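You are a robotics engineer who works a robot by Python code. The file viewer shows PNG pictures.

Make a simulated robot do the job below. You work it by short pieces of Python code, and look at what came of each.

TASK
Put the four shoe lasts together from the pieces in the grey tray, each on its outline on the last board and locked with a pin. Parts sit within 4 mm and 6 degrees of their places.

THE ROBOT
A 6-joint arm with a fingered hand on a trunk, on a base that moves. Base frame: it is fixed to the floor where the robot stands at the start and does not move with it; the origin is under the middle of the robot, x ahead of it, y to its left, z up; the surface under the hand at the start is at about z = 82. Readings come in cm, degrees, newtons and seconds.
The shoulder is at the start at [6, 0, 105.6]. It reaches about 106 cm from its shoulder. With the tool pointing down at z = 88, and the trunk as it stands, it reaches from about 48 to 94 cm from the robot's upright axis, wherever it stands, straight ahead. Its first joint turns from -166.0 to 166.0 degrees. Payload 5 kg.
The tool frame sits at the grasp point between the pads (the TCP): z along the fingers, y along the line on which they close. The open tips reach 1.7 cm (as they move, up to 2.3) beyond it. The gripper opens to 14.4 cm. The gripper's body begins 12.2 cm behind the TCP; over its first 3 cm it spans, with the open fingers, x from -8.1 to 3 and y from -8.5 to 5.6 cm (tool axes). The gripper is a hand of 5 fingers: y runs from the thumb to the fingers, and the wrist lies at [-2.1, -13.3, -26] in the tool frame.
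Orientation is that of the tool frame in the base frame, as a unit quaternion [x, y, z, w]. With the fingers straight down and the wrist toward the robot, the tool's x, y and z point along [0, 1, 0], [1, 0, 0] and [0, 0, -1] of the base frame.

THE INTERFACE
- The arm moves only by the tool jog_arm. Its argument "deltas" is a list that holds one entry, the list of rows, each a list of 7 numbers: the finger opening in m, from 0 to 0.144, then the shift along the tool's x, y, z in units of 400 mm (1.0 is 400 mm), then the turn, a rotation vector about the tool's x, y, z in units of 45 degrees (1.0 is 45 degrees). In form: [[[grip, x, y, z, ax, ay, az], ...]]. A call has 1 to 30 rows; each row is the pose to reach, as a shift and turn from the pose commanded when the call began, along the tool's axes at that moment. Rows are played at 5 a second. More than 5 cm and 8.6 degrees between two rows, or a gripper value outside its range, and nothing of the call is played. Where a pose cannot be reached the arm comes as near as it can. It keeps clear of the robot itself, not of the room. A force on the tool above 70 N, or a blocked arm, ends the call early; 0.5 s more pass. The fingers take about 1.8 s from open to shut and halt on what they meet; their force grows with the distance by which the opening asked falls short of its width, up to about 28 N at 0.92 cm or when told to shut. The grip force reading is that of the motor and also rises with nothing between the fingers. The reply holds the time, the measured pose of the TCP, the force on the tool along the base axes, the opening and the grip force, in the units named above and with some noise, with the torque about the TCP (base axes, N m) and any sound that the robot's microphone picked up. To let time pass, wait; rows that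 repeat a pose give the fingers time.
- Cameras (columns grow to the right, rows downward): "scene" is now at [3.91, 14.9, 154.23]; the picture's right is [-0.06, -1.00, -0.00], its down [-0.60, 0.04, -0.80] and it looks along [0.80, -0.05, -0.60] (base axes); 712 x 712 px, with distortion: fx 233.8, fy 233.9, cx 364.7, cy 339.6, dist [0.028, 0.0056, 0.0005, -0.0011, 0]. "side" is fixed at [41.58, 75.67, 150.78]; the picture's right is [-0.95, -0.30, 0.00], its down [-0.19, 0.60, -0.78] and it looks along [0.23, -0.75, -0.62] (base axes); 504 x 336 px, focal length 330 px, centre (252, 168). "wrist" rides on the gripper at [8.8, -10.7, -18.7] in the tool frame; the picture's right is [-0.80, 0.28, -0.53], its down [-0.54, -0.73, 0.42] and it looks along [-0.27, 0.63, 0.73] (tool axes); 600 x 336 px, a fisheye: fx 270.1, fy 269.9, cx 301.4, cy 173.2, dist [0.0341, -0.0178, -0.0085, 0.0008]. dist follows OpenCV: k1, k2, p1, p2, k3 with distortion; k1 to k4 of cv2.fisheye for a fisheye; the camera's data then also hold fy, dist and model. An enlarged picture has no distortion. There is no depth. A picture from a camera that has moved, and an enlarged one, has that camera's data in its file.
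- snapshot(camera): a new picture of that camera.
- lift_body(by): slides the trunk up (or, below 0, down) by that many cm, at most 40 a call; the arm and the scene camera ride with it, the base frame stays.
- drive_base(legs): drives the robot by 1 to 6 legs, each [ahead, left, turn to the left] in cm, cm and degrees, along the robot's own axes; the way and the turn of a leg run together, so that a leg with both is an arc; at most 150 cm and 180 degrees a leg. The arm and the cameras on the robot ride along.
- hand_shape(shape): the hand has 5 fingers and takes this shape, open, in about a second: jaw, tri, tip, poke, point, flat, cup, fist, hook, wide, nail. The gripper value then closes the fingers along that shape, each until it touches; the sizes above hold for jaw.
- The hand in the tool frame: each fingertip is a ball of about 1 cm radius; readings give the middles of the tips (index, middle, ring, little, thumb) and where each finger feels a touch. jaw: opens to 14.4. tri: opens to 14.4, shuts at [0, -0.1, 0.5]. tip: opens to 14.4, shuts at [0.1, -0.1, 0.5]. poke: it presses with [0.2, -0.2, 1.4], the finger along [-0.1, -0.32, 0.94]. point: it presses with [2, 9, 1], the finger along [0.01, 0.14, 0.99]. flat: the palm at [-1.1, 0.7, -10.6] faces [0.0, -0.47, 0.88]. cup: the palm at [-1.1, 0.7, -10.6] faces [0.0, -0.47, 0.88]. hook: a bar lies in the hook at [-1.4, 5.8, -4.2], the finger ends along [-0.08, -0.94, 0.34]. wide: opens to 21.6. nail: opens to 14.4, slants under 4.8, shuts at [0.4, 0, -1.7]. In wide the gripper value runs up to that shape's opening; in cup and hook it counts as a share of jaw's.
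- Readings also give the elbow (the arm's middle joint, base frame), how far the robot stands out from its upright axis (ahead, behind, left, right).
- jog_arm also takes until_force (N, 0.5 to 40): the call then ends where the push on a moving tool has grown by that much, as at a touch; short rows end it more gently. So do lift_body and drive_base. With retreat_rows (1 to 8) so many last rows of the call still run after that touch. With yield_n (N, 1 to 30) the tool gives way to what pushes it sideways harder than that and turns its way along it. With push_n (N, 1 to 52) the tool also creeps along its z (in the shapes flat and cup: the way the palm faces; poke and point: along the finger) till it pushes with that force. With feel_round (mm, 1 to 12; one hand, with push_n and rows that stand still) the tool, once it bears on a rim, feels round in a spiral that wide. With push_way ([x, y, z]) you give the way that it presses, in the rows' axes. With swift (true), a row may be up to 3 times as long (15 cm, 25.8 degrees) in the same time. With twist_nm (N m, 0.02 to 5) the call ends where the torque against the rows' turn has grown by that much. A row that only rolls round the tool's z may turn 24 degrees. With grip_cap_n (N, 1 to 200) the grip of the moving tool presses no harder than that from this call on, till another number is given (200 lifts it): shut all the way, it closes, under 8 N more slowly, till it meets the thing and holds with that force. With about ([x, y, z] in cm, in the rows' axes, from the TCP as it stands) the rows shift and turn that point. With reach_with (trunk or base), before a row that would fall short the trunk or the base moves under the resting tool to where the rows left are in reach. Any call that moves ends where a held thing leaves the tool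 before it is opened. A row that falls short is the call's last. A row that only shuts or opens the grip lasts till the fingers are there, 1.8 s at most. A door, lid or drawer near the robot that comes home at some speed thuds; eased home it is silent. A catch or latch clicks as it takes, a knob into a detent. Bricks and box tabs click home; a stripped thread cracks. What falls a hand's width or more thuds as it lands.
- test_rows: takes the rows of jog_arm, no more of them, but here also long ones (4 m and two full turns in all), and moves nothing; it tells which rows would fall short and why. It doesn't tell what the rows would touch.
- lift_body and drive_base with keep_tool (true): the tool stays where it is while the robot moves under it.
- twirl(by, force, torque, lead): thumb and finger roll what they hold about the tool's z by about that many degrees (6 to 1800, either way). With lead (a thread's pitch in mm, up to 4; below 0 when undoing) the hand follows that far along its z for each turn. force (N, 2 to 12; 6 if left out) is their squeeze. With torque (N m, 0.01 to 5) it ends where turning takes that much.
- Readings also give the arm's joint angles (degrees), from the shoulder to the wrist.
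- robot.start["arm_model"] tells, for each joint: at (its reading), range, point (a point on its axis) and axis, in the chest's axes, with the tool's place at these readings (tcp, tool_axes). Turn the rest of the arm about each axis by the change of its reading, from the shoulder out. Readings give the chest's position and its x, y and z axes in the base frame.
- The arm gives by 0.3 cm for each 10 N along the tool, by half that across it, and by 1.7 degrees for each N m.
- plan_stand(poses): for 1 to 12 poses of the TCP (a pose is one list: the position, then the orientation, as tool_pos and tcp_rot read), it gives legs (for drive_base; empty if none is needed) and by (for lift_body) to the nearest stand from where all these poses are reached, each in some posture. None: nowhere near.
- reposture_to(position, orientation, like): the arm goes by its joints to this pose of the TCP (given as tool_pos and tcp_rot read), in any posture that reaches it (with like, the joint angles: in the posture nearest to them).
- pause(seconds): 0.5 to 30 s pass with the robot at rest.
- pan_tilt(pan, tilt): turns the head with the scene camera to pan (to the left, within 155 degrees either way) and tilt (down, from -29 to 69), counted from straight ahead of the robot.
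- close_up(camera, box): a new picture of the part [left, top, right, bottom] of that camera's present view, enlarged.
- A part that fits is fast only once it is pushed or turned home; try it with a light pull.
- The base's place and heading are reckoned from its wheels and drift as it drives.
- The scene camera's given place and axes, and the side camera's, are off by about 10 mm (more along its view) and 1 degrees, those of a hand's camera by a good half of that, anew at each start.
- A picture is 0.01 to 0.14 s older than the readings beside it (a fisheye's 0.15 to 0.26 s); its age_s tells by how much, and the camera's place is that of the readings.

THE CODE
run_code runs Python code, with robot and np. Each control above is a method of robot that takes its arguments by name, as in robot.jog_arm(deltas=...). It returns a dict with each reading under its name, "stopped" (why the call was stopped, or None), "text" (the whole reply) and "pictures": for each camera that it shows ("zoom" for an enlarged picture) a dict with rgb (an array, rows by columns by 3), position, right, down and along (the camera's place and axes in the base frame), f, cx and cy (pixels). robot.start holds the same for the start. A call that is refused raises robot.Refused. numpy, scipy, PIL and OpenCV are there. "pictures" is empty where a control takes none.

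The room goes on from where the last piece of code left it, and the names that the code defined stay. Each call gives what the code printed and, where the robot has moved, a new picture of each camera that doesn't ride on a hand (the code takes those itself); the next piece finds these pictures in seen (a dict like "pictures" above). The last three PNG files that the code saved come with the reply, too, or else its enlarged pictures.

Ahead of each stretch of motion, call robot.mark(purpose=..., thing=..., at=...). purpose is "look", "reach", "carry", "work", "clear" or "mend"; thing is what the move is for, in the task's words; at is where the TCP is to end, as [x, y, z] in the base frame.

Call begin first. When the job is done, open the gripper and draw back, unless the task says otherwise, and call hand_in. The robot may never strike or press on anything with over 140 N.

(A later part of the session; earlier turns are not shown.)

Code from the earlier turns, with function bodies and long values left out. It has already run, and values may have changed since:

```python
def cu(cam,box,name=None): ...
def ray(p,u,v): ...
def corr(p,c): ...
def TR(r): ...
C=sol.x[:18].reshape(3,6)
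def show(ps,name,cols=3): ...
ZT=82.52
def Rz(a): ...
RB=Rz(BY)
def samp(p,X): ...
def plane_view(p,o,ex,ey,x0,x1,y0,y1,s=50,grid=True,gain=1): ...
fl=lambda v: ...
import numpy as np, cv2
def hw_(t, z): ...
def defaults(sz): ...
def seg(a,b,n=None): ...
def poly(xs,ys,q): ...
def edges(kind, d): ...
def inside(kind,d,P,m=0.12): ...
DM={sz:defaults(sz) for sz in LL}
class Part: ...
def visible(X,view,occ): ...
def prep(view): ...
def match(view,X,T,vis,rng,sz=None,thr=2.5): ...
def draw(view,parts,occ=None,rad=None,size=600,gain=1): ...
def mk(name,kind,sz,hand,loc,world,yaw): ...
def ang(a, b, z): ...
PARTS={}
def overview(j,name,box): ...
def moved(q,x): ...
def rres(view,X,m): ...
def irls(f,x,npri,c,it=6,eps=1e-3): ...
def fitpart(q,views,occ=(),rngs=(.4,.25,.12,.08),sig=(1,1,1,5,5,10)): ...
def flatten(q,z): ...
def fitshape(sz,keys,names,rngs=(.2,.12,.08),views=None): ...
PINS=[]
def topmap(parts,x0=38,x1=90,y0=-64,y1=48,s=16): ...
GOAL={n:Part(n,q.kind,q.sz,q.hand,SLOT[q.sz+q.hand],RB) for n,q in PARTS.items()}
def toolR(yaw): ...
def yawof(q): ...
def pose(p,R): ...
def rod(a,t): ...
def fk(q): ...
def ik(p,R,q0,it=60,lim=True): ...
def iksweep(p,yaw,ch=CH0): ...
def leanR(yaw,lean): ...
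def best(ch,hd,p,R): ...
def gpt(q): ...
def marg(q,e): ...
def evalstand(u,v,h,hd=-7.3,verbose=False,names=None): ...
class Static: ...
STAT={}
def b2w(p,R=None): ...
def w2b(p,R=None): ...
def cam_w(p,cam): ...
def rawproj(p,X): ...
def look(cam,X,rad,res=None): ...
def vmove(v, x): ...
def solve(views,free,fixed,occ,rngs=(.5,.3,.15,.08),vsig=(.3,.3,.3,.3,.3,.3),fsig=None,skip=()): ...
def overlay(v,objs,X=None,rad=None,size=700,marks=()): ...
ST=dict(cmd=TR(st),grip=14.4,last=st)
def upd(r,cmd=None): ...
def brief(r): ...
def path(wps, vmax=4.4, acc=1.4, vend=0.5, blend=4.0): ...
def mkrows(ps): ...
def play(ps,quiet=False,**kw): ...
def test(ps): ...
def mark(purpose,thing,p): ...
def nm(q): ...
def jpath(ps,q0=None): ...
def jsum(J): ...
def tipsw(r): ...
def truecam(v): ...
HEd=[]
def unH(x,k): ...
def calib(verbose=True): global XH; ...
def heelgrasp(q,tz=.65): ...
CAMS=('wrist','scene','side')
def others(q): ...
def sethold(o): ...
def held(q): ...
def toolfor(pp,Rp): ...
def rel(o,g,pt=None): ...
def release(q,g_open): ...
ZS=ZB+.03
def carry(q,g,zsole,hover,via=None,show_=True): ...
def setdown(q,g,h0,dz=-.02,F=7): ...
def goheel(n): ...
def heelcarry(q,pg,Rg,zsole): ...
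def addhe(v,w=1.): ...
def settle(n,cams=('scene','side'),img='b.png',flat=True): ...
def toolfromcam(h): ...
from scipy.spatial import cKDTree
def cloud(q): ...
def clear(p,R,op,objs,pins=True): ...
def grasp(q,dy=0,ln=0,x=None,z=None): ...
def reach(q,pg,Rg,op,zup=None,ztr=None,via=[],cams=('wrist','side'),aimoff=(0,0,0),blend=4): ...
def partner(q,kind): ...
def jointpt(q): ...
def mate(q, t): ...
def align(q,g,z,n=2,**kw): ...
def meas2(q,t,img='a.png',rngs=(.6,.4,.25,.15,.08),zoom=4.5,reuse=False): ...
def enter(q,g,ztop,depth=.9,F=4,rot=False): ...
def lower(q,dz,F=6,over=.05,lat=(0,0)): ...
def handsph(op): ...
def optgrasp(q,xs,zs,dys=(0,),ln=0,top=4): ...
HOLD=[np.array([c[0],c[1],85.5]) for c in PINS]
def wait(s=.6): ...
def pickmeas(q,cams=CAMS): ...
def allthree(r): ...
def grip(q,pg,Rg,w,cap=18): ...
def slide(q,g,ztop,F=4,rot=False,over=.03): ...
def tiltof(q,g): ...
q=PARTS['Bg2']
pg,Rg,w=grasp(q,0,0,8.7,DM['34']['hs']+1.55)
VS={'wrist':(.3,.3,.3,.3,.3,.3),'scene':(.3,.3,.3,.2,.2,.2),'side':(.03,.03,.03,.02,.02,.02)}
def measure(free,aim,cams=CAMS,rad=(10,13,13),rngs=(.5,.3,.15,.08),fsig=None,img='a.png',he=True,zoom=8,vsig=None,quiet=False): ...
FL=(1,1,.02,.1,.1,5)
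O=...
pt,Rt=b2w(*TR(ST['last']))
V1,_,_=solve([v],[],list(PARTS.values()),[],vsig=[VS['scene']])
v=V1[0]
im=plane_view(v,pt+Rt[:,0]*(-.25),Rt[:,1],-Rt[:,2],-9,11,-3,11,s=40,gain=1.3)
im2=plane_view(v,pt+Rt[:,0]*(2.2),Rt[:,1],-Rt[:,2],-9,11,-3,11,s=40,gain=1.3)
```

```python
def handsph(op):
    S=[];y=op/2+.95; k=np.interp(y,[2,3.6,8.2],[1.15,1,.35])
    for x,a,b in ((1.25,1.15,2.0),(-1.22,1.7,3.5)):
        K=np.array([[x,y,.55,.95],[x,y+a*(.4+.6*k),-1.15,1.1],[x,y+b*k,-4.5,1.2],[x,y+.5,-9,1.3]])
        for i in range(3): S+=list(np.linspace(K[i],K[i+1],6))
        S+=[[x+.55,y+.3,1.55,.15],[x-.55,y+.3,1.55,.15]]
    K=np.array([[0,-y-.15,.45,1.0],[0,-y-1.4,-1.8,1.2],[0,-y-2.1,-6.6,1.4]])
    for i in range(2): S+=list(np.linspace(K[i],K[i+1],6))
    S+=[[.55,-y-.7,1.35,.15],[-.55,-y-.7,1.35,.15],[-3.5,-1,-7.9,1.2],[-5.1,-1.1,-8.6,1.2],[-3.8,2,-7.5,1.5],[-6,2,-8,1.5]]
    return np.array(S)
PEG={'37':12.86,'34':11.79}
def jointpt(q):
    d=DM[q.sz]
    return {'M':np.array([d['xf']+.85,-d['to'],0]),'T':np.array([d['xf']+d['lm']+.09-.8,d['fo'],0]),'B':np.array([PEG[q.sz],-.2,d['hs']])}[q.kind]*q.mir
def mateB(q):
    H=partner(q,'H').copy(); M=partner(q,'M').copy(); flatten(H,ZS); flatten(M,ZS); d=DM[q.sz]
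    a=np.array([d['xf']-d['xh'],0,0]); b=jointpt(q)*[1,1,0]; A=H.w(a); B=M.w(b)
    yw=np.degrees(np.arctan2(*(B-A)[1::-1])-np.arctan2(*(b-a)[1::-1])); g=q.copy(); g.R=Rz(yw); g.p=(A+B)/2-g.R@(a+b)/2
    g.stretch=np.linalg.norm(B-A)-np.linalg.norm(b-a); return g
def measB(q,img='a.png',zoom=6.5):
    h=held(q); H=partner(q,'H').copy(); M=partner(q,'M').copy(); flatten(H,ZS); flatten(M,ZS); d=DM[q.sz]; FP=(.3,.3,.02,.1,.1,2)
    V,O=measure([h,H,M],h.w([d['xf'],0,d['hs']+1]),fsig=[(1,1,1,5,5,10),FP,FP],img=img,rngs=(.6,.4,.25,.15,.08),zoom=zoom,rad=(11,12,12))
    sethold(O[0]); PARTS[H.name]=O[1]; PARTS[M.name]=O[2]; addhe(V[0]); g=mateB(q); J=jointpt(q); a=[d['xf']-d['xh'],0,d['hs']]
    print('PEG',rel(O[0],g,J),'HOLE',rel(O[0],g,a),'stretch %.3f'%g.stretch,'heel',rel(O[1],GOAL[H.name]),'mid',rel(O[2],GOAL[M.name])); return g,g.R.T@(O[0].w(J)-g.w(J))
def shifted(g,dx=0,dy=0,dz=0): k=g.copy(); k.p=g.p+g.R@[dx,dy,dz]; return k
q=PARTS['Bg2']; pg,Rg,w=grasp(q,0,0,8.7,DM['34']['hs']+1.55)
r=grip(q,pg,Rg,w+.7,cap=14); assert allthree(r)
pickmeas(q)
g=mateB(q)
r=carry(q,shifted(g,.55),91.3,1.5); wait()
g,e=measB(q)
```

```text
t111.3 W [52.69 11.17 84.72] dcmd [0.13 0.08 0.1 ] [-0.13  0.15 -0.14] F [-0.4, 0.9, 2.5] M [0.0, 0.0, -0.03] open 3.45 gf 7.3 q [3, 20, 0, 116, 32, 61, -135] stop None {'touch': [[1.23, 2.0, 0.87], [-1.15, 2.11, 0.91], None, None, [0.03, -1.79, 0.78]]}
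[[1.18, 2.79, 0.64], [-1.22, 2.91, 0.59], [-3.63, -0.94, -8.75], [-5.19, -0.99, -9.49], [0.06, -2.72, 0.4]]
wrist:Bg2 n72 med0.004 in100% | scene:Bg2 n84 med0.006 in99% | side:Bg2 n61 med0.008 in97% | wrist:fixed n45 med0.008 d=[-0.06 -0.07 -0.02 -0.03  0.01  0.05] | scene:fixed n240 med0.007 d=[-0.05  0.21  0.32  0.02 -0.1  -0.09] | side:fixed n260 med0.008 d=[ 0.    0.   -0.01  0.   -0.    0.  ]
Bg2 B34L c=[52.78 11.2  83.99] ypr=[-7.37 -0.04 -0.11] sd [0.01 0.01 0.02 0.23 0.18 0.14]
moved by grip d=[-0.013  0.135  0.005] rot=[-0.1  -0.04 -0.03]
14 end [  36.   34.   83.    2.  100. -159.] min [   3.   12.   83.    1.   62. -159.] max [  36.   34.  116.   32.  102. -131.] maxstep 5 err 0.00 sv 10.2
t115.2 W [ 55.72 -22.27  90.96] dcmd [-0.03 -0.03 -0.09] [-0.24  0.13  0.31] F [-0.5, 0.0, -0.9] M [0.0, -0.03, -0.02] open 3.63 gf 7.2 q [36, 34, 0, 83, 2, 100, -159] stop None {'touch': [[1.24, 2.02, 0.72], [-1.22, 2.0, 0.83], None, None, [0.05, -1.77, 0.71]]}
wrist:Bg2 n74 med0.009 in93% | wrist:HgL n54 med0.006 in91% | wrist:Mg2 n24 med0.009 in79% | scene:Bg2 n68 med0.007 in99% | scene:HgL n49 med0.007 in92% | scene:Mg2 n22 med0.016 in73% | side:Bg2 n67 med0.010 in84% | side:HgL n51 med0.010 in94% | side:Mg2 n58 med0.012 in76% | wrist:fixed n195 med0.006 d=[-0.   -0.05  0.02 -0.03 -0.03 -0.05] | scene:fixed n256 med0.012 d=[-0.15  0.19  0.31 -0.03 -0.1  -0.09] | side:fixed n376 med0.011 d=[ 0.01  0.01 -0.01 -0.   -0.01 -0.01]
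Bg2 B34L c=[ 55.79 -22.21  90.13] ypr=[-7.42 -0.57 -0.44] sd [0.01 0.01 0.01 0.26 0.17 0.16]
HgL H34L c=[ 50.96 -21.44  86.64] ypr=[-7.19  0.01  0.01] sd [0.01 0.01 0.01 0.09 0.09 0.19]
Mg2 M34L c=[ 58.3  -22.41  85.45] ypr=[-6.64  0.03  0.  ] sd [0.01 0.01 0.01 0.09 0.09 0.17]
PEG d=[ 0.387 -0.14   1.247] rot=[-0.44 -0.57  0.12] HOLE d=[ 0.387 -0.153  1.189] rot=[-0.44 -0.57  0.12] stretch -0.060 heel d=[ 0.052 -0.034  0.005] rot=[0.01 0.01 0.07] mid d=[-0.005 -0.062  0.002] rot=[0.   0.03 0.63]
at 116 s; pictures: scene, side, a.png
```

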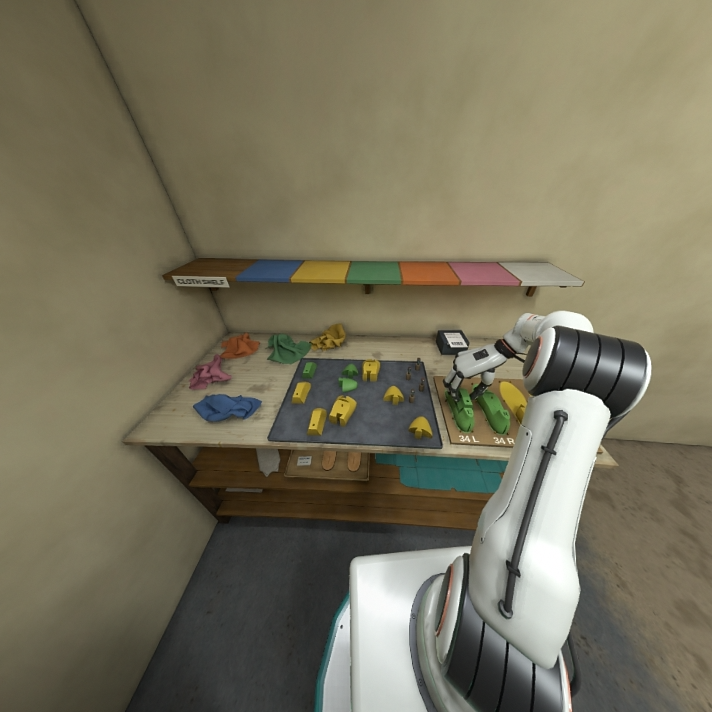

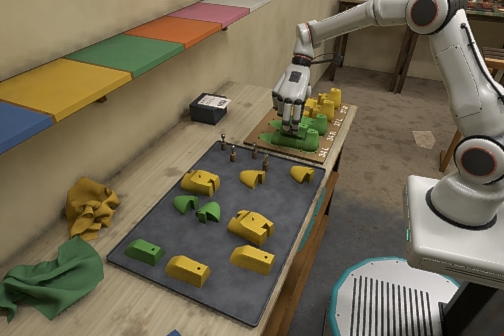

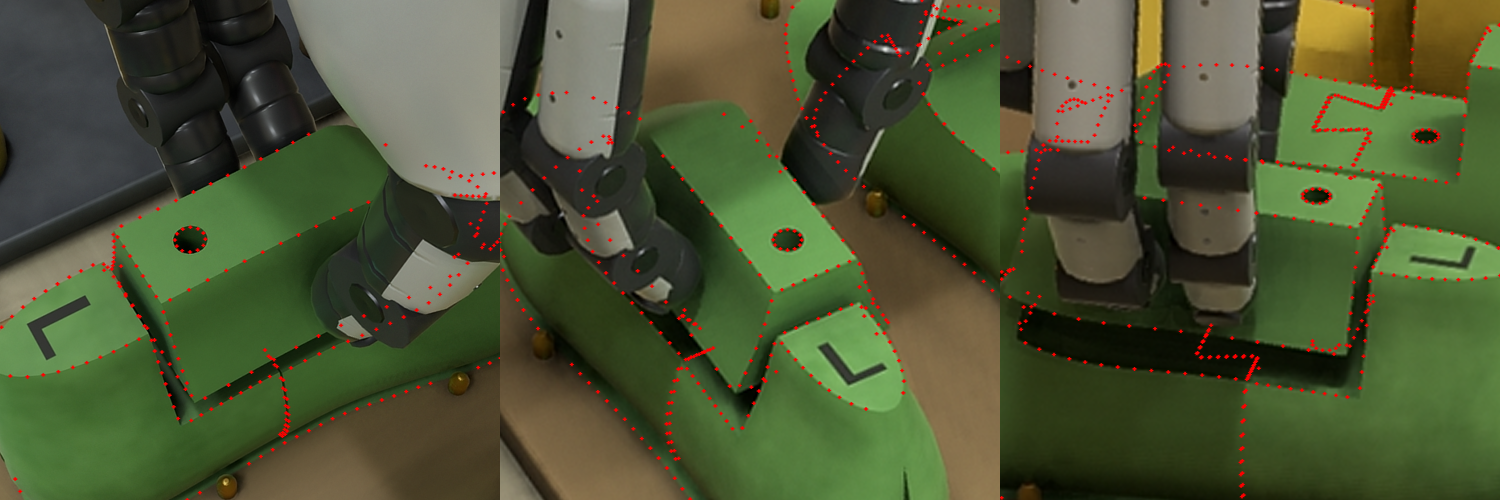

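```python
r=align(q,g,1.2,n=3); wait(); g,e=measB(q,img=None)
if np.abs(e[:2]).max()<.16 and e[2]>1.02:
    r=slide(q,g,.97,rot=tiltof(q,g)>.6,over=.05); wait(.5); g,e=measB(q)
```

```text
t116.5 W [ 55.27 -22.01  90.93] dcmd [-0.13  0.06 -0.1 ] [-0.37  0.17 -0.03] F [-0.7, -0.2, -0.9] M [-0.04, -0.01, -0.01] open 3.63 gf 7.4 q [36, 34, 0, 84, 1, 100, -158] stop None {'touch': [[1.24, 2.01, 0.78], [-1.19, 2.05, 0.76], None, None, [0.12, -1.81, 0.71]]}
wrist:Bg2 n68 med0.007 in87% | wrist:HgL n56 med0.007 in91% | wrist:Mg2 n25 med0.023 in60% | scene:Bg2 n64 med0.006 in95% | scene:HgL n53 med0.008 in92% | scene:Mg2 n14 med0.016 in71% | side:Bg2 n62 med0.012 in82% | side:HgL n52 med0.007 in96% | side:Mg2 n60 med0.011 in90% | wrist:fixed n199 med0.007 d=[-0.06 -0.03  0.08  0.11  0.02  0.  ] | scene:fixed n257 med0.012 d=[-0.11  0.17  0.27 -0.01 -0.14 -0.1 ] | side:fixed n369 med0.012 d=[ 0.01  0.   -0.01 -0.   -0.01 -0.01]
Bg2 B34L c=[ 55.48 -21.99  90.17] ypr=[-7.75  0.04 -0.09] sd [0.01 0.01 0.01 0.27 0.18 0.17]
HgL H34L c=[ 50.95 -21.46  86.64] ypr=[-7.28 -0.02 -0.01] sd [0.01 0.01 0.01 0.09 0.09 0.19]
Mg2 M34L c=[ 58.3  -22.42  85.45] ypr=[-6.7   0.02 -0.01] sd [0.01 0.02 0.01 0.09 0.09 0.23]
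PEG d=[0.041 0.053 1.259] rot=[-0.09  0.04 -0.21] HOLE d=[0.04  0.075 1.264] rot=[-0.09  0.04 -0.21] stretch -0.057 heel d=[ 0.045 -0.048  0.006] rot=[-0.01 -0.02 -0.02] mid d=[-0.009 -0.079 -0.005] rot=[-0.01  0.02  0.56]
t120.1 W [ 55.41 -22.02  89.72] dcmd [ 0.05  0.09 -0.  ] [-0.38  0.05  0.08] F [0.0, 0.7, -1.1] M [0.01, -0.03, 0.0] open 3.63 gf 7.7 q [36, 35, 0, 84, 2, 99, -158] stop None {'touch': [[1.17, 2.01, 0.83], [-1.14, 2.04, 0.72], None, None, [0.15, -1.78, 0.71]]}
wrist:Bg2 n58 med0.008 in95% | wrist:HgL n54 med0.012 in94% | wrist:Mg2 n22 med0.021 in73% | scene:Bg2 n51 med0.010 in88% | scene:HgL n38 med0.010 in95% | scene:Mg2 n35 med0.021 in57% | side:Bg2 n43 med0.010 in91% | side:HgL n34 med0.017 in76% | side:Mg2 n50 med0.023 in60% | wrist:fixed n177 med0.005 d=[ 0.03  0.02  0.03 -0.07  0.05 -0.03] | scene:fixed n236 med0.013 d=[-0.18  0.24  0.38  0.05 -0.14 -0.14] | side:fixed n326 med0.011 d=[ 0.01  0.   -0.01 -0.   -0.01 -0.  ]
Bg2 B34L c=[ 55.43 -22.04  88.91] ypr=[-8.38 -0.06 -0.4 ] sd [0.01 0.02 0.02 0.34 0.25 0.18]
HgL H34L c=[ 50.92 -21.47  86.64] ypr=[-7.78 -0.02 -0.04] sd [0.01 0.01 0.01 0.09 0.09 0.27]
Mg2 M34L c=[ 58.25 -22.47  85.45] ypr=[-6.35 -0.01  0.  ] sd [0.02 0.02 0.02 0.1  0.09 0.19]
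PEG d=[0.033 0.003 0.003] rot=[-0.4  -0.06 -0.58] HOLE d=[ 0.032  0.064 -0.002] rot=[-0.4  -0.06 -0.58] stretch -0.075 heel d=[ 0.022 -0.059  0.005] rot=[-0.04 -0.02 -0.52] mid d=[-0.048 -0.129 -0.003] rot=[ 0.   -0.01  0.92]
at 121 s; pictures: scene, side, a.png
```

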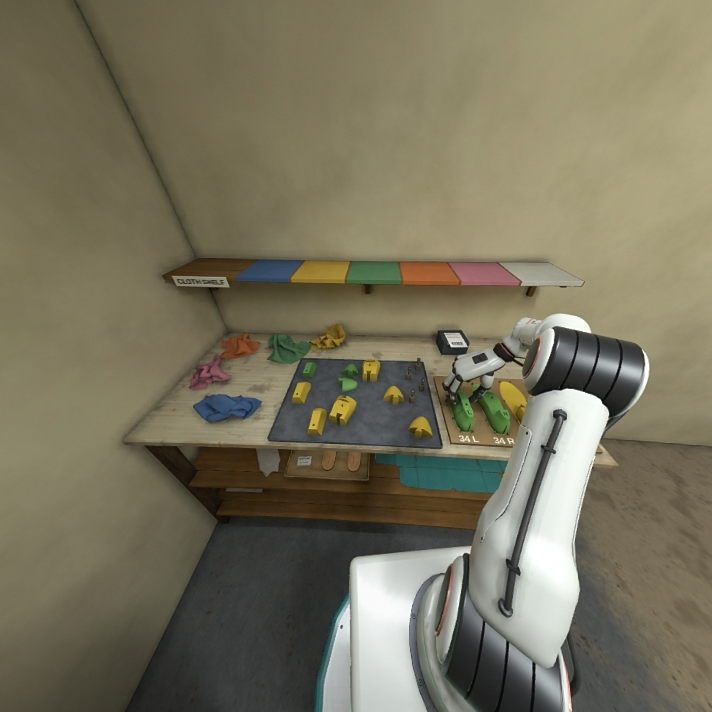

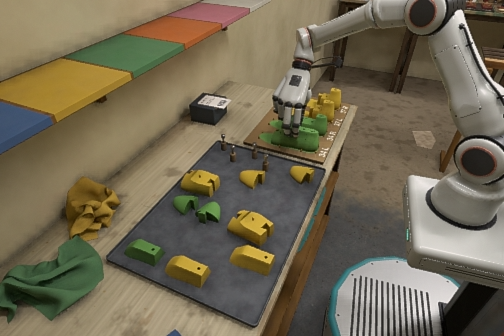

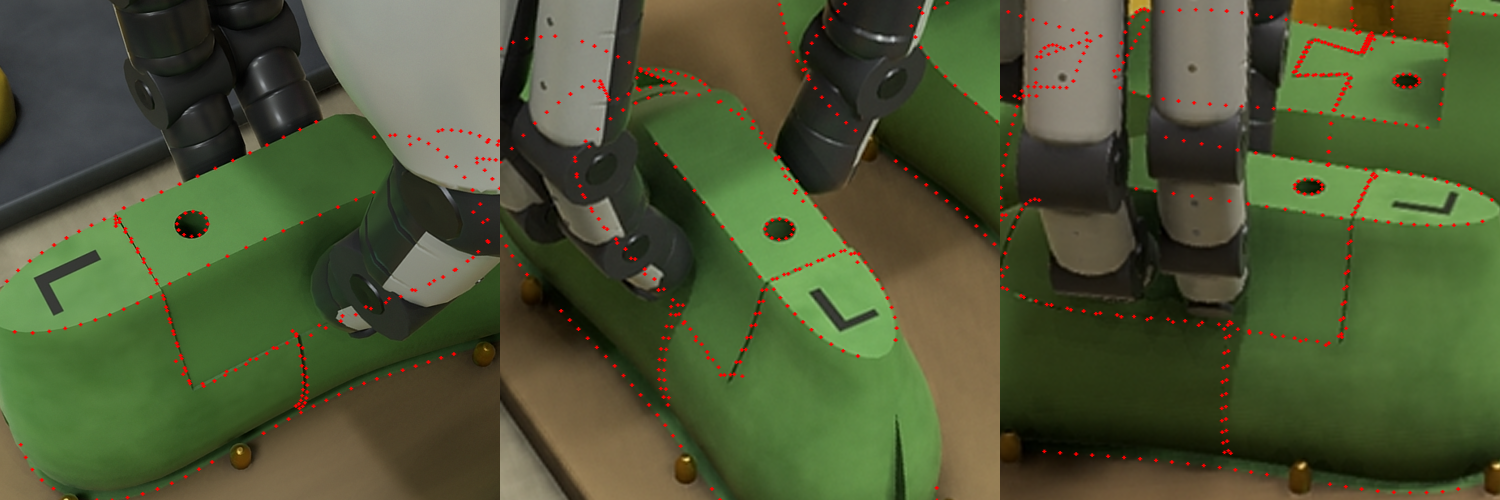

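```python
PARTS[q.name]=held(q); flatten(PARTS[q.name],ZS+DM['34']['hs'])
def optgrasp(q,xs,zs,dys=(0,),ln=0,excl=(),extra=(),ms=(.8,1.0,1.2,1.5,1.8),shs=(-.45,-.3,-.15,0,.15,.3,.45),pins=True):
    objs=[o for o in list(PARTS.values()) if o.name not in excl and o.name!=q.name]+list(extra)+[q]; objs=[o for o in objs if np.linalg.norm(o.w(o.cen())-q.w(q.cen()))<17]; P=np.vstack([cloud(o) for o in objs])
    for c in (PINS if pins else [])+HOLD:
        if c is None: continue
        for z in np.arange(ZT,c[2]+.01,.2):
            a=np.linspace(0,6.28,24); rr=1 if z<85.55 else (.75 if z>87.4 else .33); P=np.vstack([P,np.c_[c[0]+rr*np.cos(a),c[1]+rr*np.sin(a),np.full(24,z)]])
    tr=cKDTree(P); out=[]
    for x in xs:
        for z in zs:
            for dy in dys:
                p,R,w=grasp(q,dy,ln,x,z); b=None
                for m in ms:
                    S=handsph(w+m)
                    for sh in shs:
                        X=p+R[:,1]*sh+S[:,:3]@R.T; c=min((tr.query(X+[0,0,u])[0]-S[:,3]).min() for u in (0,.8))
                        if b is None or c>b[0]+.005: b=(round(float(c),2),x,z,dy,m,sh,round(w,2))
                out.append(b)
    return out
print('My1',optgrasp(PARTS['My1'],(11,12,13),(2.4,2.9),(0,-8)))
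print('My2',optgrasp(PARTS['My2'],(12,13),(2.4,2.9),(-8,)))
print('Ty1',optgrasp(PARTS['Ty1'],(19.8,20.3,20.8),(1.4,),(0,-8,8)))
print('Ty1 nopin',optgrasp(PARTS['Ty1'],(19.8,20.3,20.8),(1.4,),(0,-8,8),pins=False))
Gs=lambda *n:[GOAL[k] for k in n]
print('My1 place',optgrasp(GOAL['My1'],(12.5,),(2.4,2.9),(0,-8),extra=Gs('Bg1','My2')))
print('My2 place',optgrasp(GOAL['My2'],(12.5,),(2.4,2.9),(0,-8),extra=Gs('Bg1','My1')))
print('Ty2 place',optgrasp(GOAL['Ty2'],(19.8,20.3),(1.4,),(0,-8,-14),extra=Gs('My2','My1')))
print('Ty1 place',optgrasp(GOAL['Ty1'],(19.8,20.3),(1.4,),(0,-8),extra=Gs('My2','My1','Ty2')))
print('Tg2 place',optgrasp(GOAL['Tg2'],(18.2,18.6),(1.35,),(0,-8),extra=Gs('My1','Ty1')))
print('Tg1 place',optgrasp(GOAL['Tg1'],(18.2,18.6),(1.35,),(0,-8),extra=Gs('Tg2',)))
```

```text
My1 [(0.25, 11, 2.4, 0, 0.8, 0, 6.56), (0.11, 11, 2.4, -8, 0.8, 0.15, 6.56), (0.43, 11, 2.9, 0, 1.2, 0, 6.42), (0.26, 11, 2.9, -8, 0.8, 0.3, 6.42), (0.19, 12, 2.4, 0, 1.0, -0.15, 6.88), (0.01, 12, 2.4, -8, 0.8, 0, 6.88), (0.38, 12, 2.9, 0, 1.0, 0, 6.74), (0.19, 12, 2.9, -8, 0.8, 0.15, 6.74), (0.16, 13, 2.4, 0, 0.8, -0.15, 7.18), (-0.0, 13, 2.4, -8, 1.0, -0.15, 7.18), (0.37, 13, 2.9, 0, 1.2, -0.15, 6.97), (0.22, 13, 2.9, -8, 0.8, 0.15, 6.97)]
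My2 [(0.3, 12, 2.4, -8, 1.2, 0.3, 6.88), (0.54, 12, 2.9, -8, 1.8, 0.3, 6.74), (0.59, 13, 2.4, -8, 1.8, 0.3, 7.18), (0.65, 13, 2.9, -8, 1.8, 0.3, 6.97)]
Ty1 [(-0.65, 19.8, 1.4, 0, 0.8, 0.45, 6.97), (-1.01, 19.8, 1.4, -8, 1.0, 0.15, 6.97), (0.15, 19.8, 1.4, 8, 1.0, 0.45, 6.97), (-0.14, 20.3, 1.4, 0, 0.8, 0.45, 6.61), (-0.79, 20.3, 1.4, -8, 0.8, 0.45, 6.61), (0.45, 20.3, 1.4, 8, 1.8, 0.45, 6.61), (0.26, 20.8, 1.4, 0, 1.5, 0.3, 6.16), (-0.29, 20.8, 1.4, -8, 0.8, 0.45, 6.16), (0.29, 20.8, 1.4, 8, 1.8, 0.45, 6.16)]
Ty1 nopin [(-0.31, 19.8, 1.4, 0, 0.8, 0.45, 6.97), (-0.59, 19.8, 1.4, -8, 0.8, 0.45, 6.97), (0.2, 19.8, 1.4, 8, 1.0, 0.45, 6.97), (0.06, 20.3, 1.4, 0, 1.0, 0.45, 6.61), (-0.32, 20.3, 1.4, -8, 0.8, 0.45, 6.61), (0.45, 20.3, 1.4, 8, 1.8, 0.45, 6.61), (0.37, 20.8, 1.4, 0, 1.5, 0.3, 6.16), (-0.06, 20.8, 1.4, -8, 1.0, 0.3, 6.16), (0.29, 20.8, 1.4, 8, 1.8, 0.45, 6.16)]
My1 place [(0.53, 12.5, 2.4, 0, 1.2, 0.15, 7.03), (0.51, 12.5, 2.4, -8, 1.5, 0.15, 7.03), (0.73, 12.5, 2.9, 0, 1.8, 0.15, 6.87), (0.69, 12.5, 2.9, -8, 1.8, 0.15, 6.87)]
My2 place [(0.35, 12.5, 2.4, 0, 1.5, -0.15, 7.03), (0.31, 12.5, 2.4, -8, 1.2, 0.3, 7.03), (0.52, 12.5, 2.9, 0, 1.2, 0.15, 6.87), (0.49, 12.5, 2.9, -8, 1.5, 0.3, 6.87)]
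Ty2 place [(0.31, 19.8, 1.4, 0, 1.2, 0, 6.97), (0.58, 19.8, 1.4, -8, 1.8, -0.15, 6.97), (0.64, 19.8, 1.4, -14, 1.8, -0.3, 6.97), (0.45, 20.3, 1.4, 0, 1.8, 0, 6.61), (0.6, 20.3, 1.4, -8, 1.8, -0.15, 6.61), (0.57, 20.3, 1.4, -14, 1.8, -0.3, 6.61)]
Ty1 place [(0.46, 19.8, 1.4, 0, 1.5, 0.3, 6.97), (0.32, 19.8, 1.4, -8, 1.0, 0, 6.97), (0.58, 20.3, 1.4, 0, 1.8, 0.3, 6.61), (0.42, 20.3, 1.4, -8, 1.5, 0, 6.61)]
Tg2 place [(0.58, 18.2, 1.35, 0, 1.8, 0.15, 6.11), (0.58, 18.2, 1.35, -8, 1.8, -0.15, 6.11), (0.58, 18.6, 1.35, 0, 1.8, 0.15, 5.8), (0.55, 18.6, 1.35, -8, 1.8, -0.15, 5.8)]
Tg1 place [(0.57, 18.2, 1.35, 0, 1.8, 0.3, 6.11), (0.64, 18.2, 1.35, -8, 1.8, 0, 6.11), (0.53, 18.6, 1.35, 0, 1.8, 0.3, 5.8), (0.6, 18.6, 1.35, -8, 1.8, 0, 5.8)]
at 121 s; pictures: none, as the robot has not moved
```

```python
PLAN={'Bg1':(-5,15,8.6,DM['34']['hs']+1.8),'My1':(0,0,12,2.8),'My2':(-8,0,12.8,2.5),'Ty2':(-8,0,19.9,1.4),'Ty1':(5,0,20.4,1.4),'Tg1':(0,0,18.2,1.35),'Tg2':(0,0,18.2,1.35),'By1':(-3,15,9.4,DM['37']['hs']+1.9),'By2':(-10,0,9.4,DM['37']['hs']+1.7)}
for u,v in [(5,-20),(5,-23),(6.5,-23),(6,-26)]:
    ch=RB@[u,v,0]+[0,0,105.55]; print(u,v,ch.round(1))
    for n,a in PLAN.items():
        print('  ',n,*[(lambda r:'%s%s'%(r[0].round(0).astype(int).tolist(),'!' if r[1]>.1 else ''))(best(ch,-7.3,*grasp(k,*a)[:2])) for k in ([PARTS[n]] if n!='Bg1' else [])+[GOAL[n]]])
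```

```text
5 -20 [  2.4 -20.5 105.6]
   Bg1 [25, 12, 119, 28, 71, -163]
   My1 [-20, 55, 56, 20, 72, -107] [30, 35, 88, 4, 95, -161]
   My2 [-40, 27, 104, 40, 25, -73] [39, 44, 74, 0, 102, -162]
   Ty2 [-11, 5, 137, 57, 37, -120] [35, 55, 56, -2, 107, -158]
   Ty1 [-15, 34, 94, 29, 64, -126] [26, 50, 65, -2, 105, -162]
   Tg1 [-26, 67, 37, 16, 75, -98] [8, 35, 91, 18, 78, -142]
   Tg2 [-45, 41, 83, -54, 41, 62] [18, 38, 86, 11, 87, -150]
   By1 [-48, 53, 61, 16, 36, -71] [35, 20, 106, 17, 83, -172]
   By2 [-47, 34, 94, 38, 32, -77] [41, 37, 80, -1, 103, -162]
5 -23 [  2.1 -23.4 105.6]
   Bg1 [21, 10, 121, 30, 68, -161]
   My1 [-22, 57, 52, 19, 72, -104] [28, 33, 92, 6, 92, -159]
   My2 [-43, 29, 100, 36, 25, -66] [37, 41, 79, 2, 98, -160]
   Ty2 [-16, 6, 136, 59, 34, -116] [33, 52, 62, 1, 103, -156]
   Ty1 [-18, 36, 92, 30, 63, -123] [24, 48, 69, 0, 102, -160]
   Tg1 [-28, 74, 24, 12, 80, -94] [5, 34, 92, 20, 76, -139]
   Tg2 [-47, 44, 77, -53, 44, 61] [15, 37, 88, 13, 84, -147]
   By1 [-50, 58, 52, 11, 39, -66] [33, 18, 110, 20, 80, -170]
   By2 [-49, 37, 89, 34, 32, -72] [39, 34, 85, 2, 99, -160]
6.5 -23 [  3.5 -23.6 105.6]
   Bg1 [22, 8, 124, 30, 68, -162]
   My1 [-23, 54, 57, 21, 70, -104] [28, 31, 95, 6, 91, -160]
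   My2 [-44, 28, 102, 37, 23, -66] [38, 39, 82, 2, 97, -161]
   Ty2 [-17, 4, 138, 61, 33, -117] [34, 49, 66, 2, 101, -157]
   Ty1 [-19, 34, 95, 31, 62, -123] [24, 46, 73, 1, 100, -160]
   Tg1 [-29, 67, 36, 16, 73, -95] [6, 32, 96, 21, 75, -140]
   Tg2 [-48, 42, 80, -55, 44, 63] [16, 35, 91, 14, 83, -148]
   By1 [-50, 56, 56, 12, 37, -65] [34, 16, 112, 20, 80, -171]
   By2 [-50, 35, 91, 35, 31, -72] [40, 32, 88, 2, 98, -161]
6 -26 [  2.7 -26.5 105.6]
   Bg1 [18, 8, 125, 32, 65, -158]
   My1 [-25, 58, 50, 19, 71, -101] [25, 30, 97, 9, 88, -157]
   My2 [-46, 31, 97, 31, 24, -59] [35, 37, 85, 5, 94, -159]
   Ty2 [-21, 6, 135, 62, 31, -113] [32, 47, 70, 4, 97, -154]
   Ty1 [-21, 36, 91, 31, 61, -120] [22, 44, 75, 3, 97, -158]
   Tg1 [-31, 80, 12, 9, 83, -90]! [3, 33, 95, 22, 73, -137]
   Tg2 [-49, 47, 73, -54, 47, 60] [13, 35, 92, 16, 81, -146]
   By1 [-52, 63, 44, 6, 43, -62] [30, 15, 114, 22, 77, -168]
   By2 [-52, 39, 85, 30, 32, -66] [38, 30, 92, 4, 95, -159]
at 121 s; pictures: none, as the robot has not moved
```

```python
release(q,5.3); calib()
def reach(q,pg,Rg,op,zup=None,ztr=None,via=[],cams=CAMS,aimoff=(0,0,0),blend=4):
    p0,R0=b2w(*ST['cmd']); zup=zup or 95.; ztr=ztr or max(93.,pg[2]+6)
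    ps=path([(np.r_[p0[:2],zup],R0,ST['grip'])]+via+[(np.r_[pg[:2],ztr],Rg,op),(pg,Rg,op)],blend=blend,vend=.4)
    # finish the change of opening early on the way
    i0=next(i for i,p in enumerate(ps) if p[0][2]>zup-1.5); g0=ST['grip']; ps=[(p,R,g0+(op-g0)*np.clip((i-i0)/3,0,1)) for i,(p,R,_) in enumerate(ps)]
    J=jpath(ps); print(len(ps),jsum(J)); assert J[:,6].max()<.1 and np.abs(J[:,5]).max()<171 and J[:,2].max()<146
    mark('reach',nm(q),pg); r=play(ps); print(r['fingertips'])
    V,O=measure([q],q.w(q.cen())+aimoff,cams=cams,img=None,rngs=(.7,.4,.2,.08),fsig=[(.2,.2,.02,.1,.1,1)],vsig=(.5,.5,.5,.3,.3,.3)); print(rel(O[0],q)); addhe(V[0]); PARTS[q.name]=O[0]
    tw=tipsw(r); show([overlay(v,list(PARTS.values()),rad=8,size=500,marks=[(tw[i],1.) for i in (0,1,4)]) for v in V],'a.png',len(V)); return V
a=cam_w(cu('scene',[230,440,420,560],'b.png'),'scene'); b=corr(cu('side',[240,200,390,300],'c.png'),C[1]); LS=(a,b)
q=PARTS['Bg1']; pg,Rg,w=grasp(q,*PLAN['Bg1']); print(w,clear(pg,Rg,w+2,list(PARTS.values())))
V=reach(q,pg,Rg,w+2,zup=94.5,ztr=92.5,cams=('wrist','side'))
```

```text
he [-0.11  0.88  0.5  -0.46 -0.24  0.  ] s-0.35 [-0.06 -0.11 -0.14 -0.04  0.03  0.09] last res [-0.03 -0.03 -0.02  0.07 -0.05  0.03]
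3.217356869739534 {'Bg1': 0.74}
20 end [-19.  57.  54.  24.  50. -99.] min [ -19.   27.   53.    1.   50. -159.] max [ 36.  57.  90.  26. 103. -96.] maxstep 8 err 0.01 sv 6.4
t127.3 W [81.23 34.88 84.72] dcmd [ 0.24  0.14 -0.13] [-0.23  0.26  0.06] F [-0.4, 0.5, -0.2] M [0.0, -0.01, 0.01] open 5.17 gf 0.0 q [-19, 57, 0, 54, 23, 50, -98] stop None {}
[[1.22, 3.61, 0.58], [-1.25, 3.61, 0.44], [-3.45, -0.92, -7.78], [-5.22, -1.28, -8.74], [-0.03, -3.73, 0.41]]
wrist:Bg1 n65 med0.004 in94% | side:Bg1 n73 med0.005 in92% | wrist:fixed n6 med0.008 d=[-0.13  0.06 -0.09  0.1  -0.02  0.02] | side:fixed n58 med0.006 d=[-0.02 -0.01  0.    0.    0.    0.  ]
Bg1 B34R c=[81.45 34.68 83.98] ypr=[-7.35 -0.01 -0.01] sd [0.02 0.02 0.02 0.1  0.09 0.2 ]
d=[0.004 0.013 0.   ] rot=[-0.01 -0.01  0.05]
at 127 s; pictures: scene, side, b.png, c.png, a.png
```

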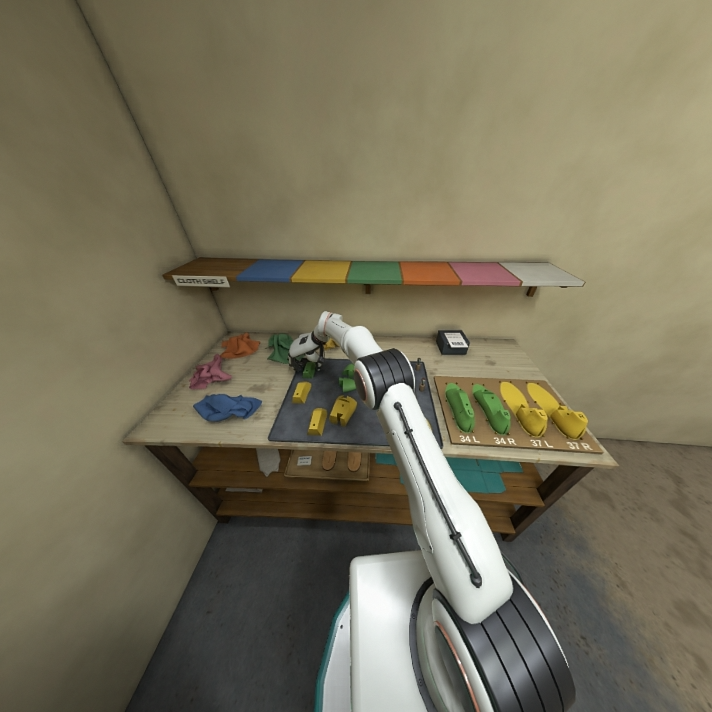

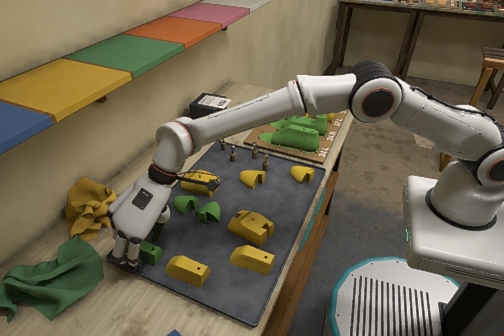

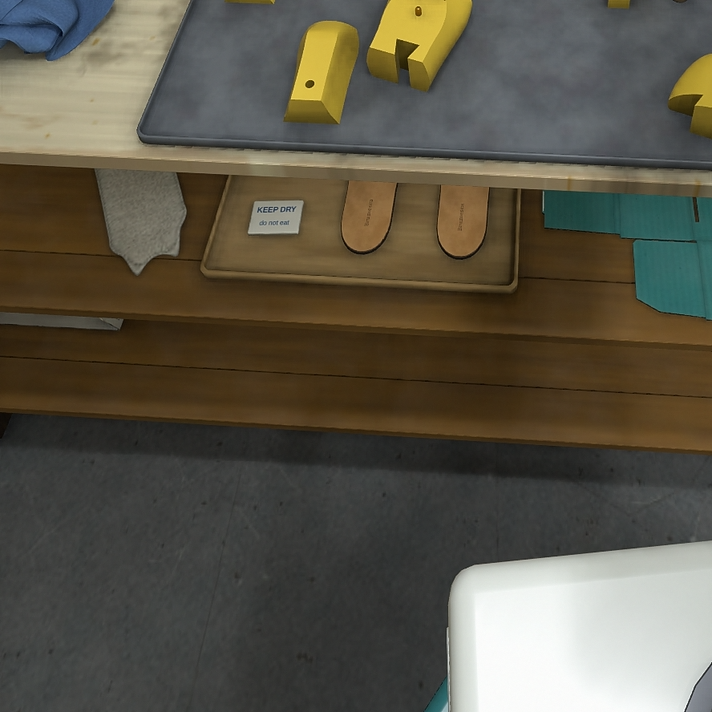

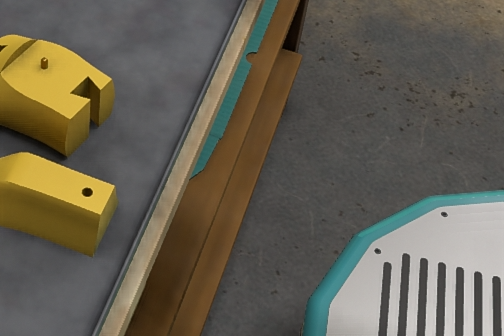

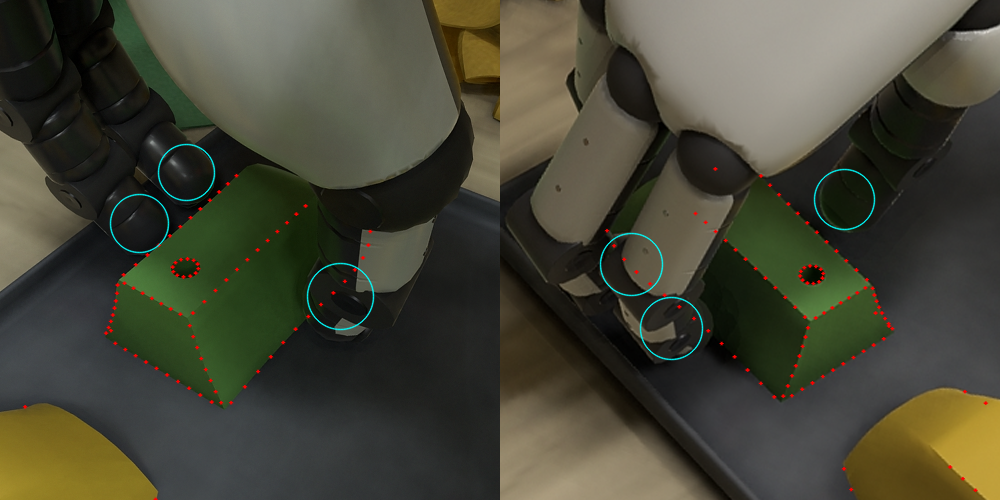

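```python
def edge3(a,pa,b,pb):
    n=np.cross(ray(a,*pa[0]),ray(a,*pa[1])); o=[]
    for p in pb: d=ray(b,*p); X=b['position']+d*((a['position']-b['position'])@n)/(d@n); o.append((RB.T@X).round(1))
    return o
e1=edge3(LS[0],[(0,411),(712,451)],LS[1],[(302,55),(203,335)]); e2=edge3(LS[0],[(0,308),(712,345)],LS[1],[(297,0),(168,335)]); print(e1,e2)
HEd.pop()
r=grip(q,pg,Rg,w+.7,cap=14); assert allthree(r)
pickmeas(q,cams=('wrist','side'))
g=mateB(q); DRV=np.array([2.6,-22,0])
ph,Rh=toolfor(shifted(g,.55).p+[0,0,5.3],g.R); p0,R0=b2w(*ST['cmd'])
ps=path([(p0+[-1.5,0,6.5],R0,0),(np.r_[70,20,ph[2]],R0,0),(ph-DRV,Rh,0)]); J=jpath(ps); print(len(ps),jsum(J)); assert J[:,6].max()<.1 and np.abs(J[:,5]).max()<171
mark('carry',nm(q),toolfor(g.p,g.R)[0]); r=play(ps)
```

```text
[array([ 43.5, -49.9,  17.8]), array([43. ,  3.6, 18.7])] [array([ 43.7, -29.9,  48. ]), array([43.5, 21.9, 47.9])]
t129.2 W [81.23 34.89 84.68] dcmd [ 0.24  0.15 -0.17] [-0.23  0.26  0.06] F [0.1, 0.1, -0.7] M [0.02, -0.02, 0.02] open 3.78 gf 13.1 q [-19, 57, 0, 54, 23, 50, -98] stop None {'touch': [[1.24, 1.96, 0.73], [-1.16, 1.99, 0.81], None, None, [0.22, -1.72, 0.59]]}
[[1.25, 2.69, 0.51], [-1.16, 2.77, 0.46], [-3.51, -0.96, -8.7], [-5.09, -0.97, -9.64], [0.03, -2.48, 0.34]]
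wrist:Bg1 n69 med0.004 in96% | side:Bg1 n72 med0.005 in94% | wrist:fixed n6 med0.008 d=[-0.13 -0.05 -0.01  0.1  -0.06  0.01] | side:fixed n58 med0.005 d=[-0.02 -0.01  0.   -0.    0.    0.  ]
Bg1 B34R c=[81.42 34.72 84.01] ypr=[-8.34 -0.11 -0.45] sd [0.03 0.03 0.05 0.35 0.28 0.27]
moved by grip d=[-0.034  0.049  0.027] rot=[-0.45 -0.11 -0.95]
18 end [  32.    8.  116.   23.   78. -160.] min [ -19.    8.   55.   22.   50. -160.] max [ 32.  55. 116.  33.  78. -98.] maxstep 9 err 0.00 sv 6.6
t133.9 W [ 51.6  -11.24  95.06] dcmd [ 0.08 -0.1   0.  ] [-0.26  0.17 -0.22] F [-0.7, 0.3, -0.3] M [0.0, 0.02, -0.01] open 3.12 gf 14.2 q [31, 7, 0, 116, 22, 78, -159] stop None {'touch': [[1.21, 1.92, 0.77], [-1.21, 1.9, 0.94], None, None, [0.15, -1.77, 0.79]]}
at 134 s; pictures: scene, side, 698_zoom.png, 699_zoom.png, 700_zoom.png
```

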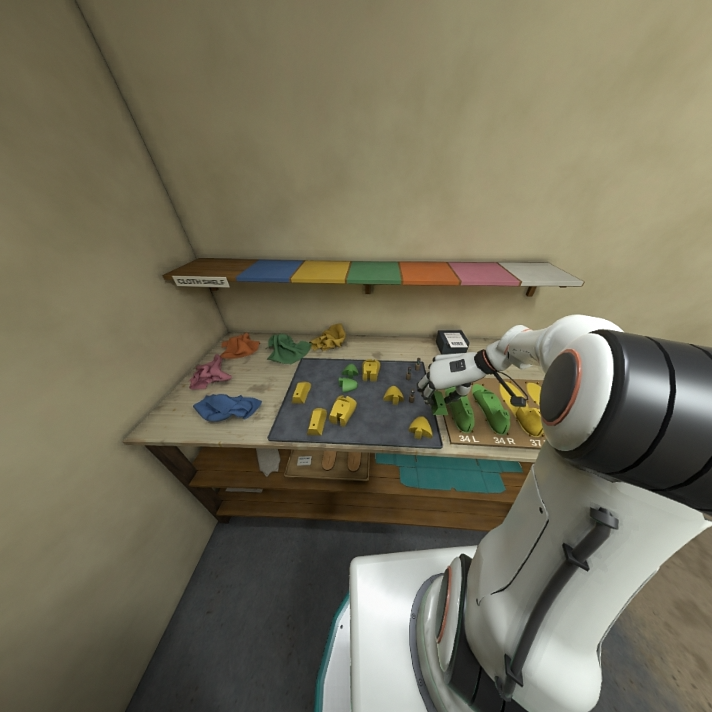

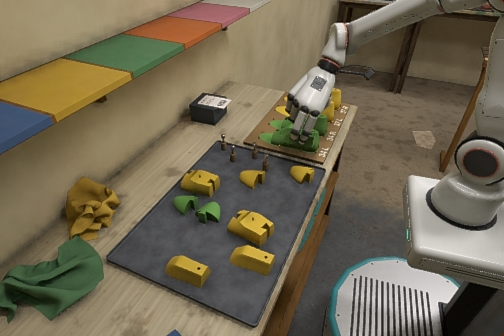

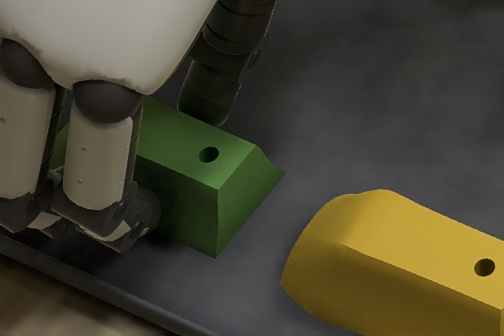

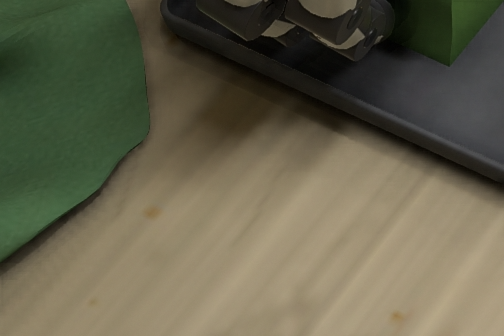

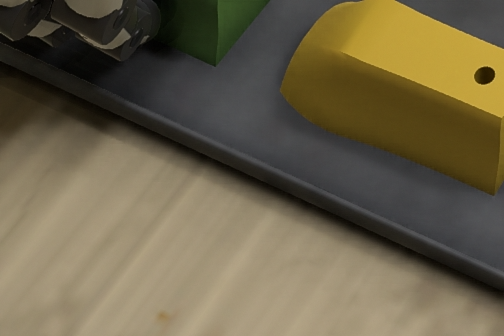

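```python
r0=ST['last']; c0=ST['cmd']; hold0=ST['hold']
r=robot.drive_base(legs=[[float(DRV[0]),float(DRV[1]),0.]]); upd(r); print(r['text'])
r=wait(.5)
b0=np.array(r0['robot x, y, heading']); b1=np.array(r['robot x, y, heading']); dR=Rz(b1[2]-b0[2])
ST['cmd']=(np.r_[b1[:2],0]+dR@(c0[0]-np.r_[b0[:2],0]),dR@c0[1]); brief(r)
ST['stand']=1
h=held(q); V,O=measure([h],h.w(h.cen())-[0,0,4],rad=(13,16,14),rngs=(1.5,1.1,.8,.5,.3,.15,.08),vsig=(1,1,.3,.3,.3,1),zoom=12)
print(rel(O[0],h))
```

```text
t: 135.7
tool_pos: [54.02, -32.86, 95.24]
tcp_rot: [0.101, 0.987, -0.011, 0.128]
force: [0.0, -0.5, -1.6]
moment: [-0.01, 0.01, 0.03]
opening: 3.11
grasp_force: 14.0
shape: tri
fingertips: [[1.36, 2.58, 0.53], [-1.27, 2.6, 0.52], [-3.56, -0.57, -9.26], [-5.27, -0.8, -10.0], [0.09, -2.61, 0.32]]
touch: [[1.35, 1.93, 0.81], [-1.23, 1.85, 0.71], -, -, [0.23, -1.82, 0.73]]
joint angles: [31.4, 7.5, 0.0, 115.9, 22.5, 77.8, -159.3]
elbow: [15.7, -26.27, 140.14]
trunk travel left (down, up): [-46.5, 12.5]
robot x, y, heading: [2.41, -21.28, -0.1]
stands out: [57.7, 31.9, 31.9, 31.9]
chest position: [2.59, -21.59, 105.59]
chest axes: [[1.0, -0.0031, -0.0006], [0.0031, 1.0, -0.0004], [0.0006, 0.0004, 1.0]]
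head pan, tilt: [-3.7, 36.9]
t136.2 W [ 53.92 -32.97  95.04] dcmd [-0.38 -0.43 -0.03] [-0.21  0.17 -0.46] F [0.8, 0.2, -0.3] M [0.0, -0.02, 0.01] open 3.11 gf 13.2 q [31, 7, 0, 116, 22, 78, -159] stop None {'touch': [[1.24, 1.94, 0.82], [-1.21, 1.9, 0.76], None, None, [0.19, -1.81, 0.73]]}
wrist:Bg1 n65 med0.007 in97% | scene:Bg1 n69 med0.010 in86% | side:Bg1 n69 med0.014 in81% | wrist:fixed n484 med0.007 d=[ 0.09 -0.21 -0.02  0.01 -0.03 -0.02] | scene:fixed n621 med0.009 d=[-0.11  0.14  0.4   0.06 -0.12 -0.11] | side:fixed n596 med0.011 d=[ 0.01 -0.   -0.01  0.01 -0.02 -0.02]
Bg1 B34R c=[ 54.52 -33.12  94.03] ypr=[-7.56  1.18 -0.9 ] sd [0.01 0.01 0.01 0.23 0.19 0.18]
d=[-0.143 -0.596 -0.198] rot=[-0.89  1.18 -0.49]
at 136 s; pictures: scene, side, a.png
```

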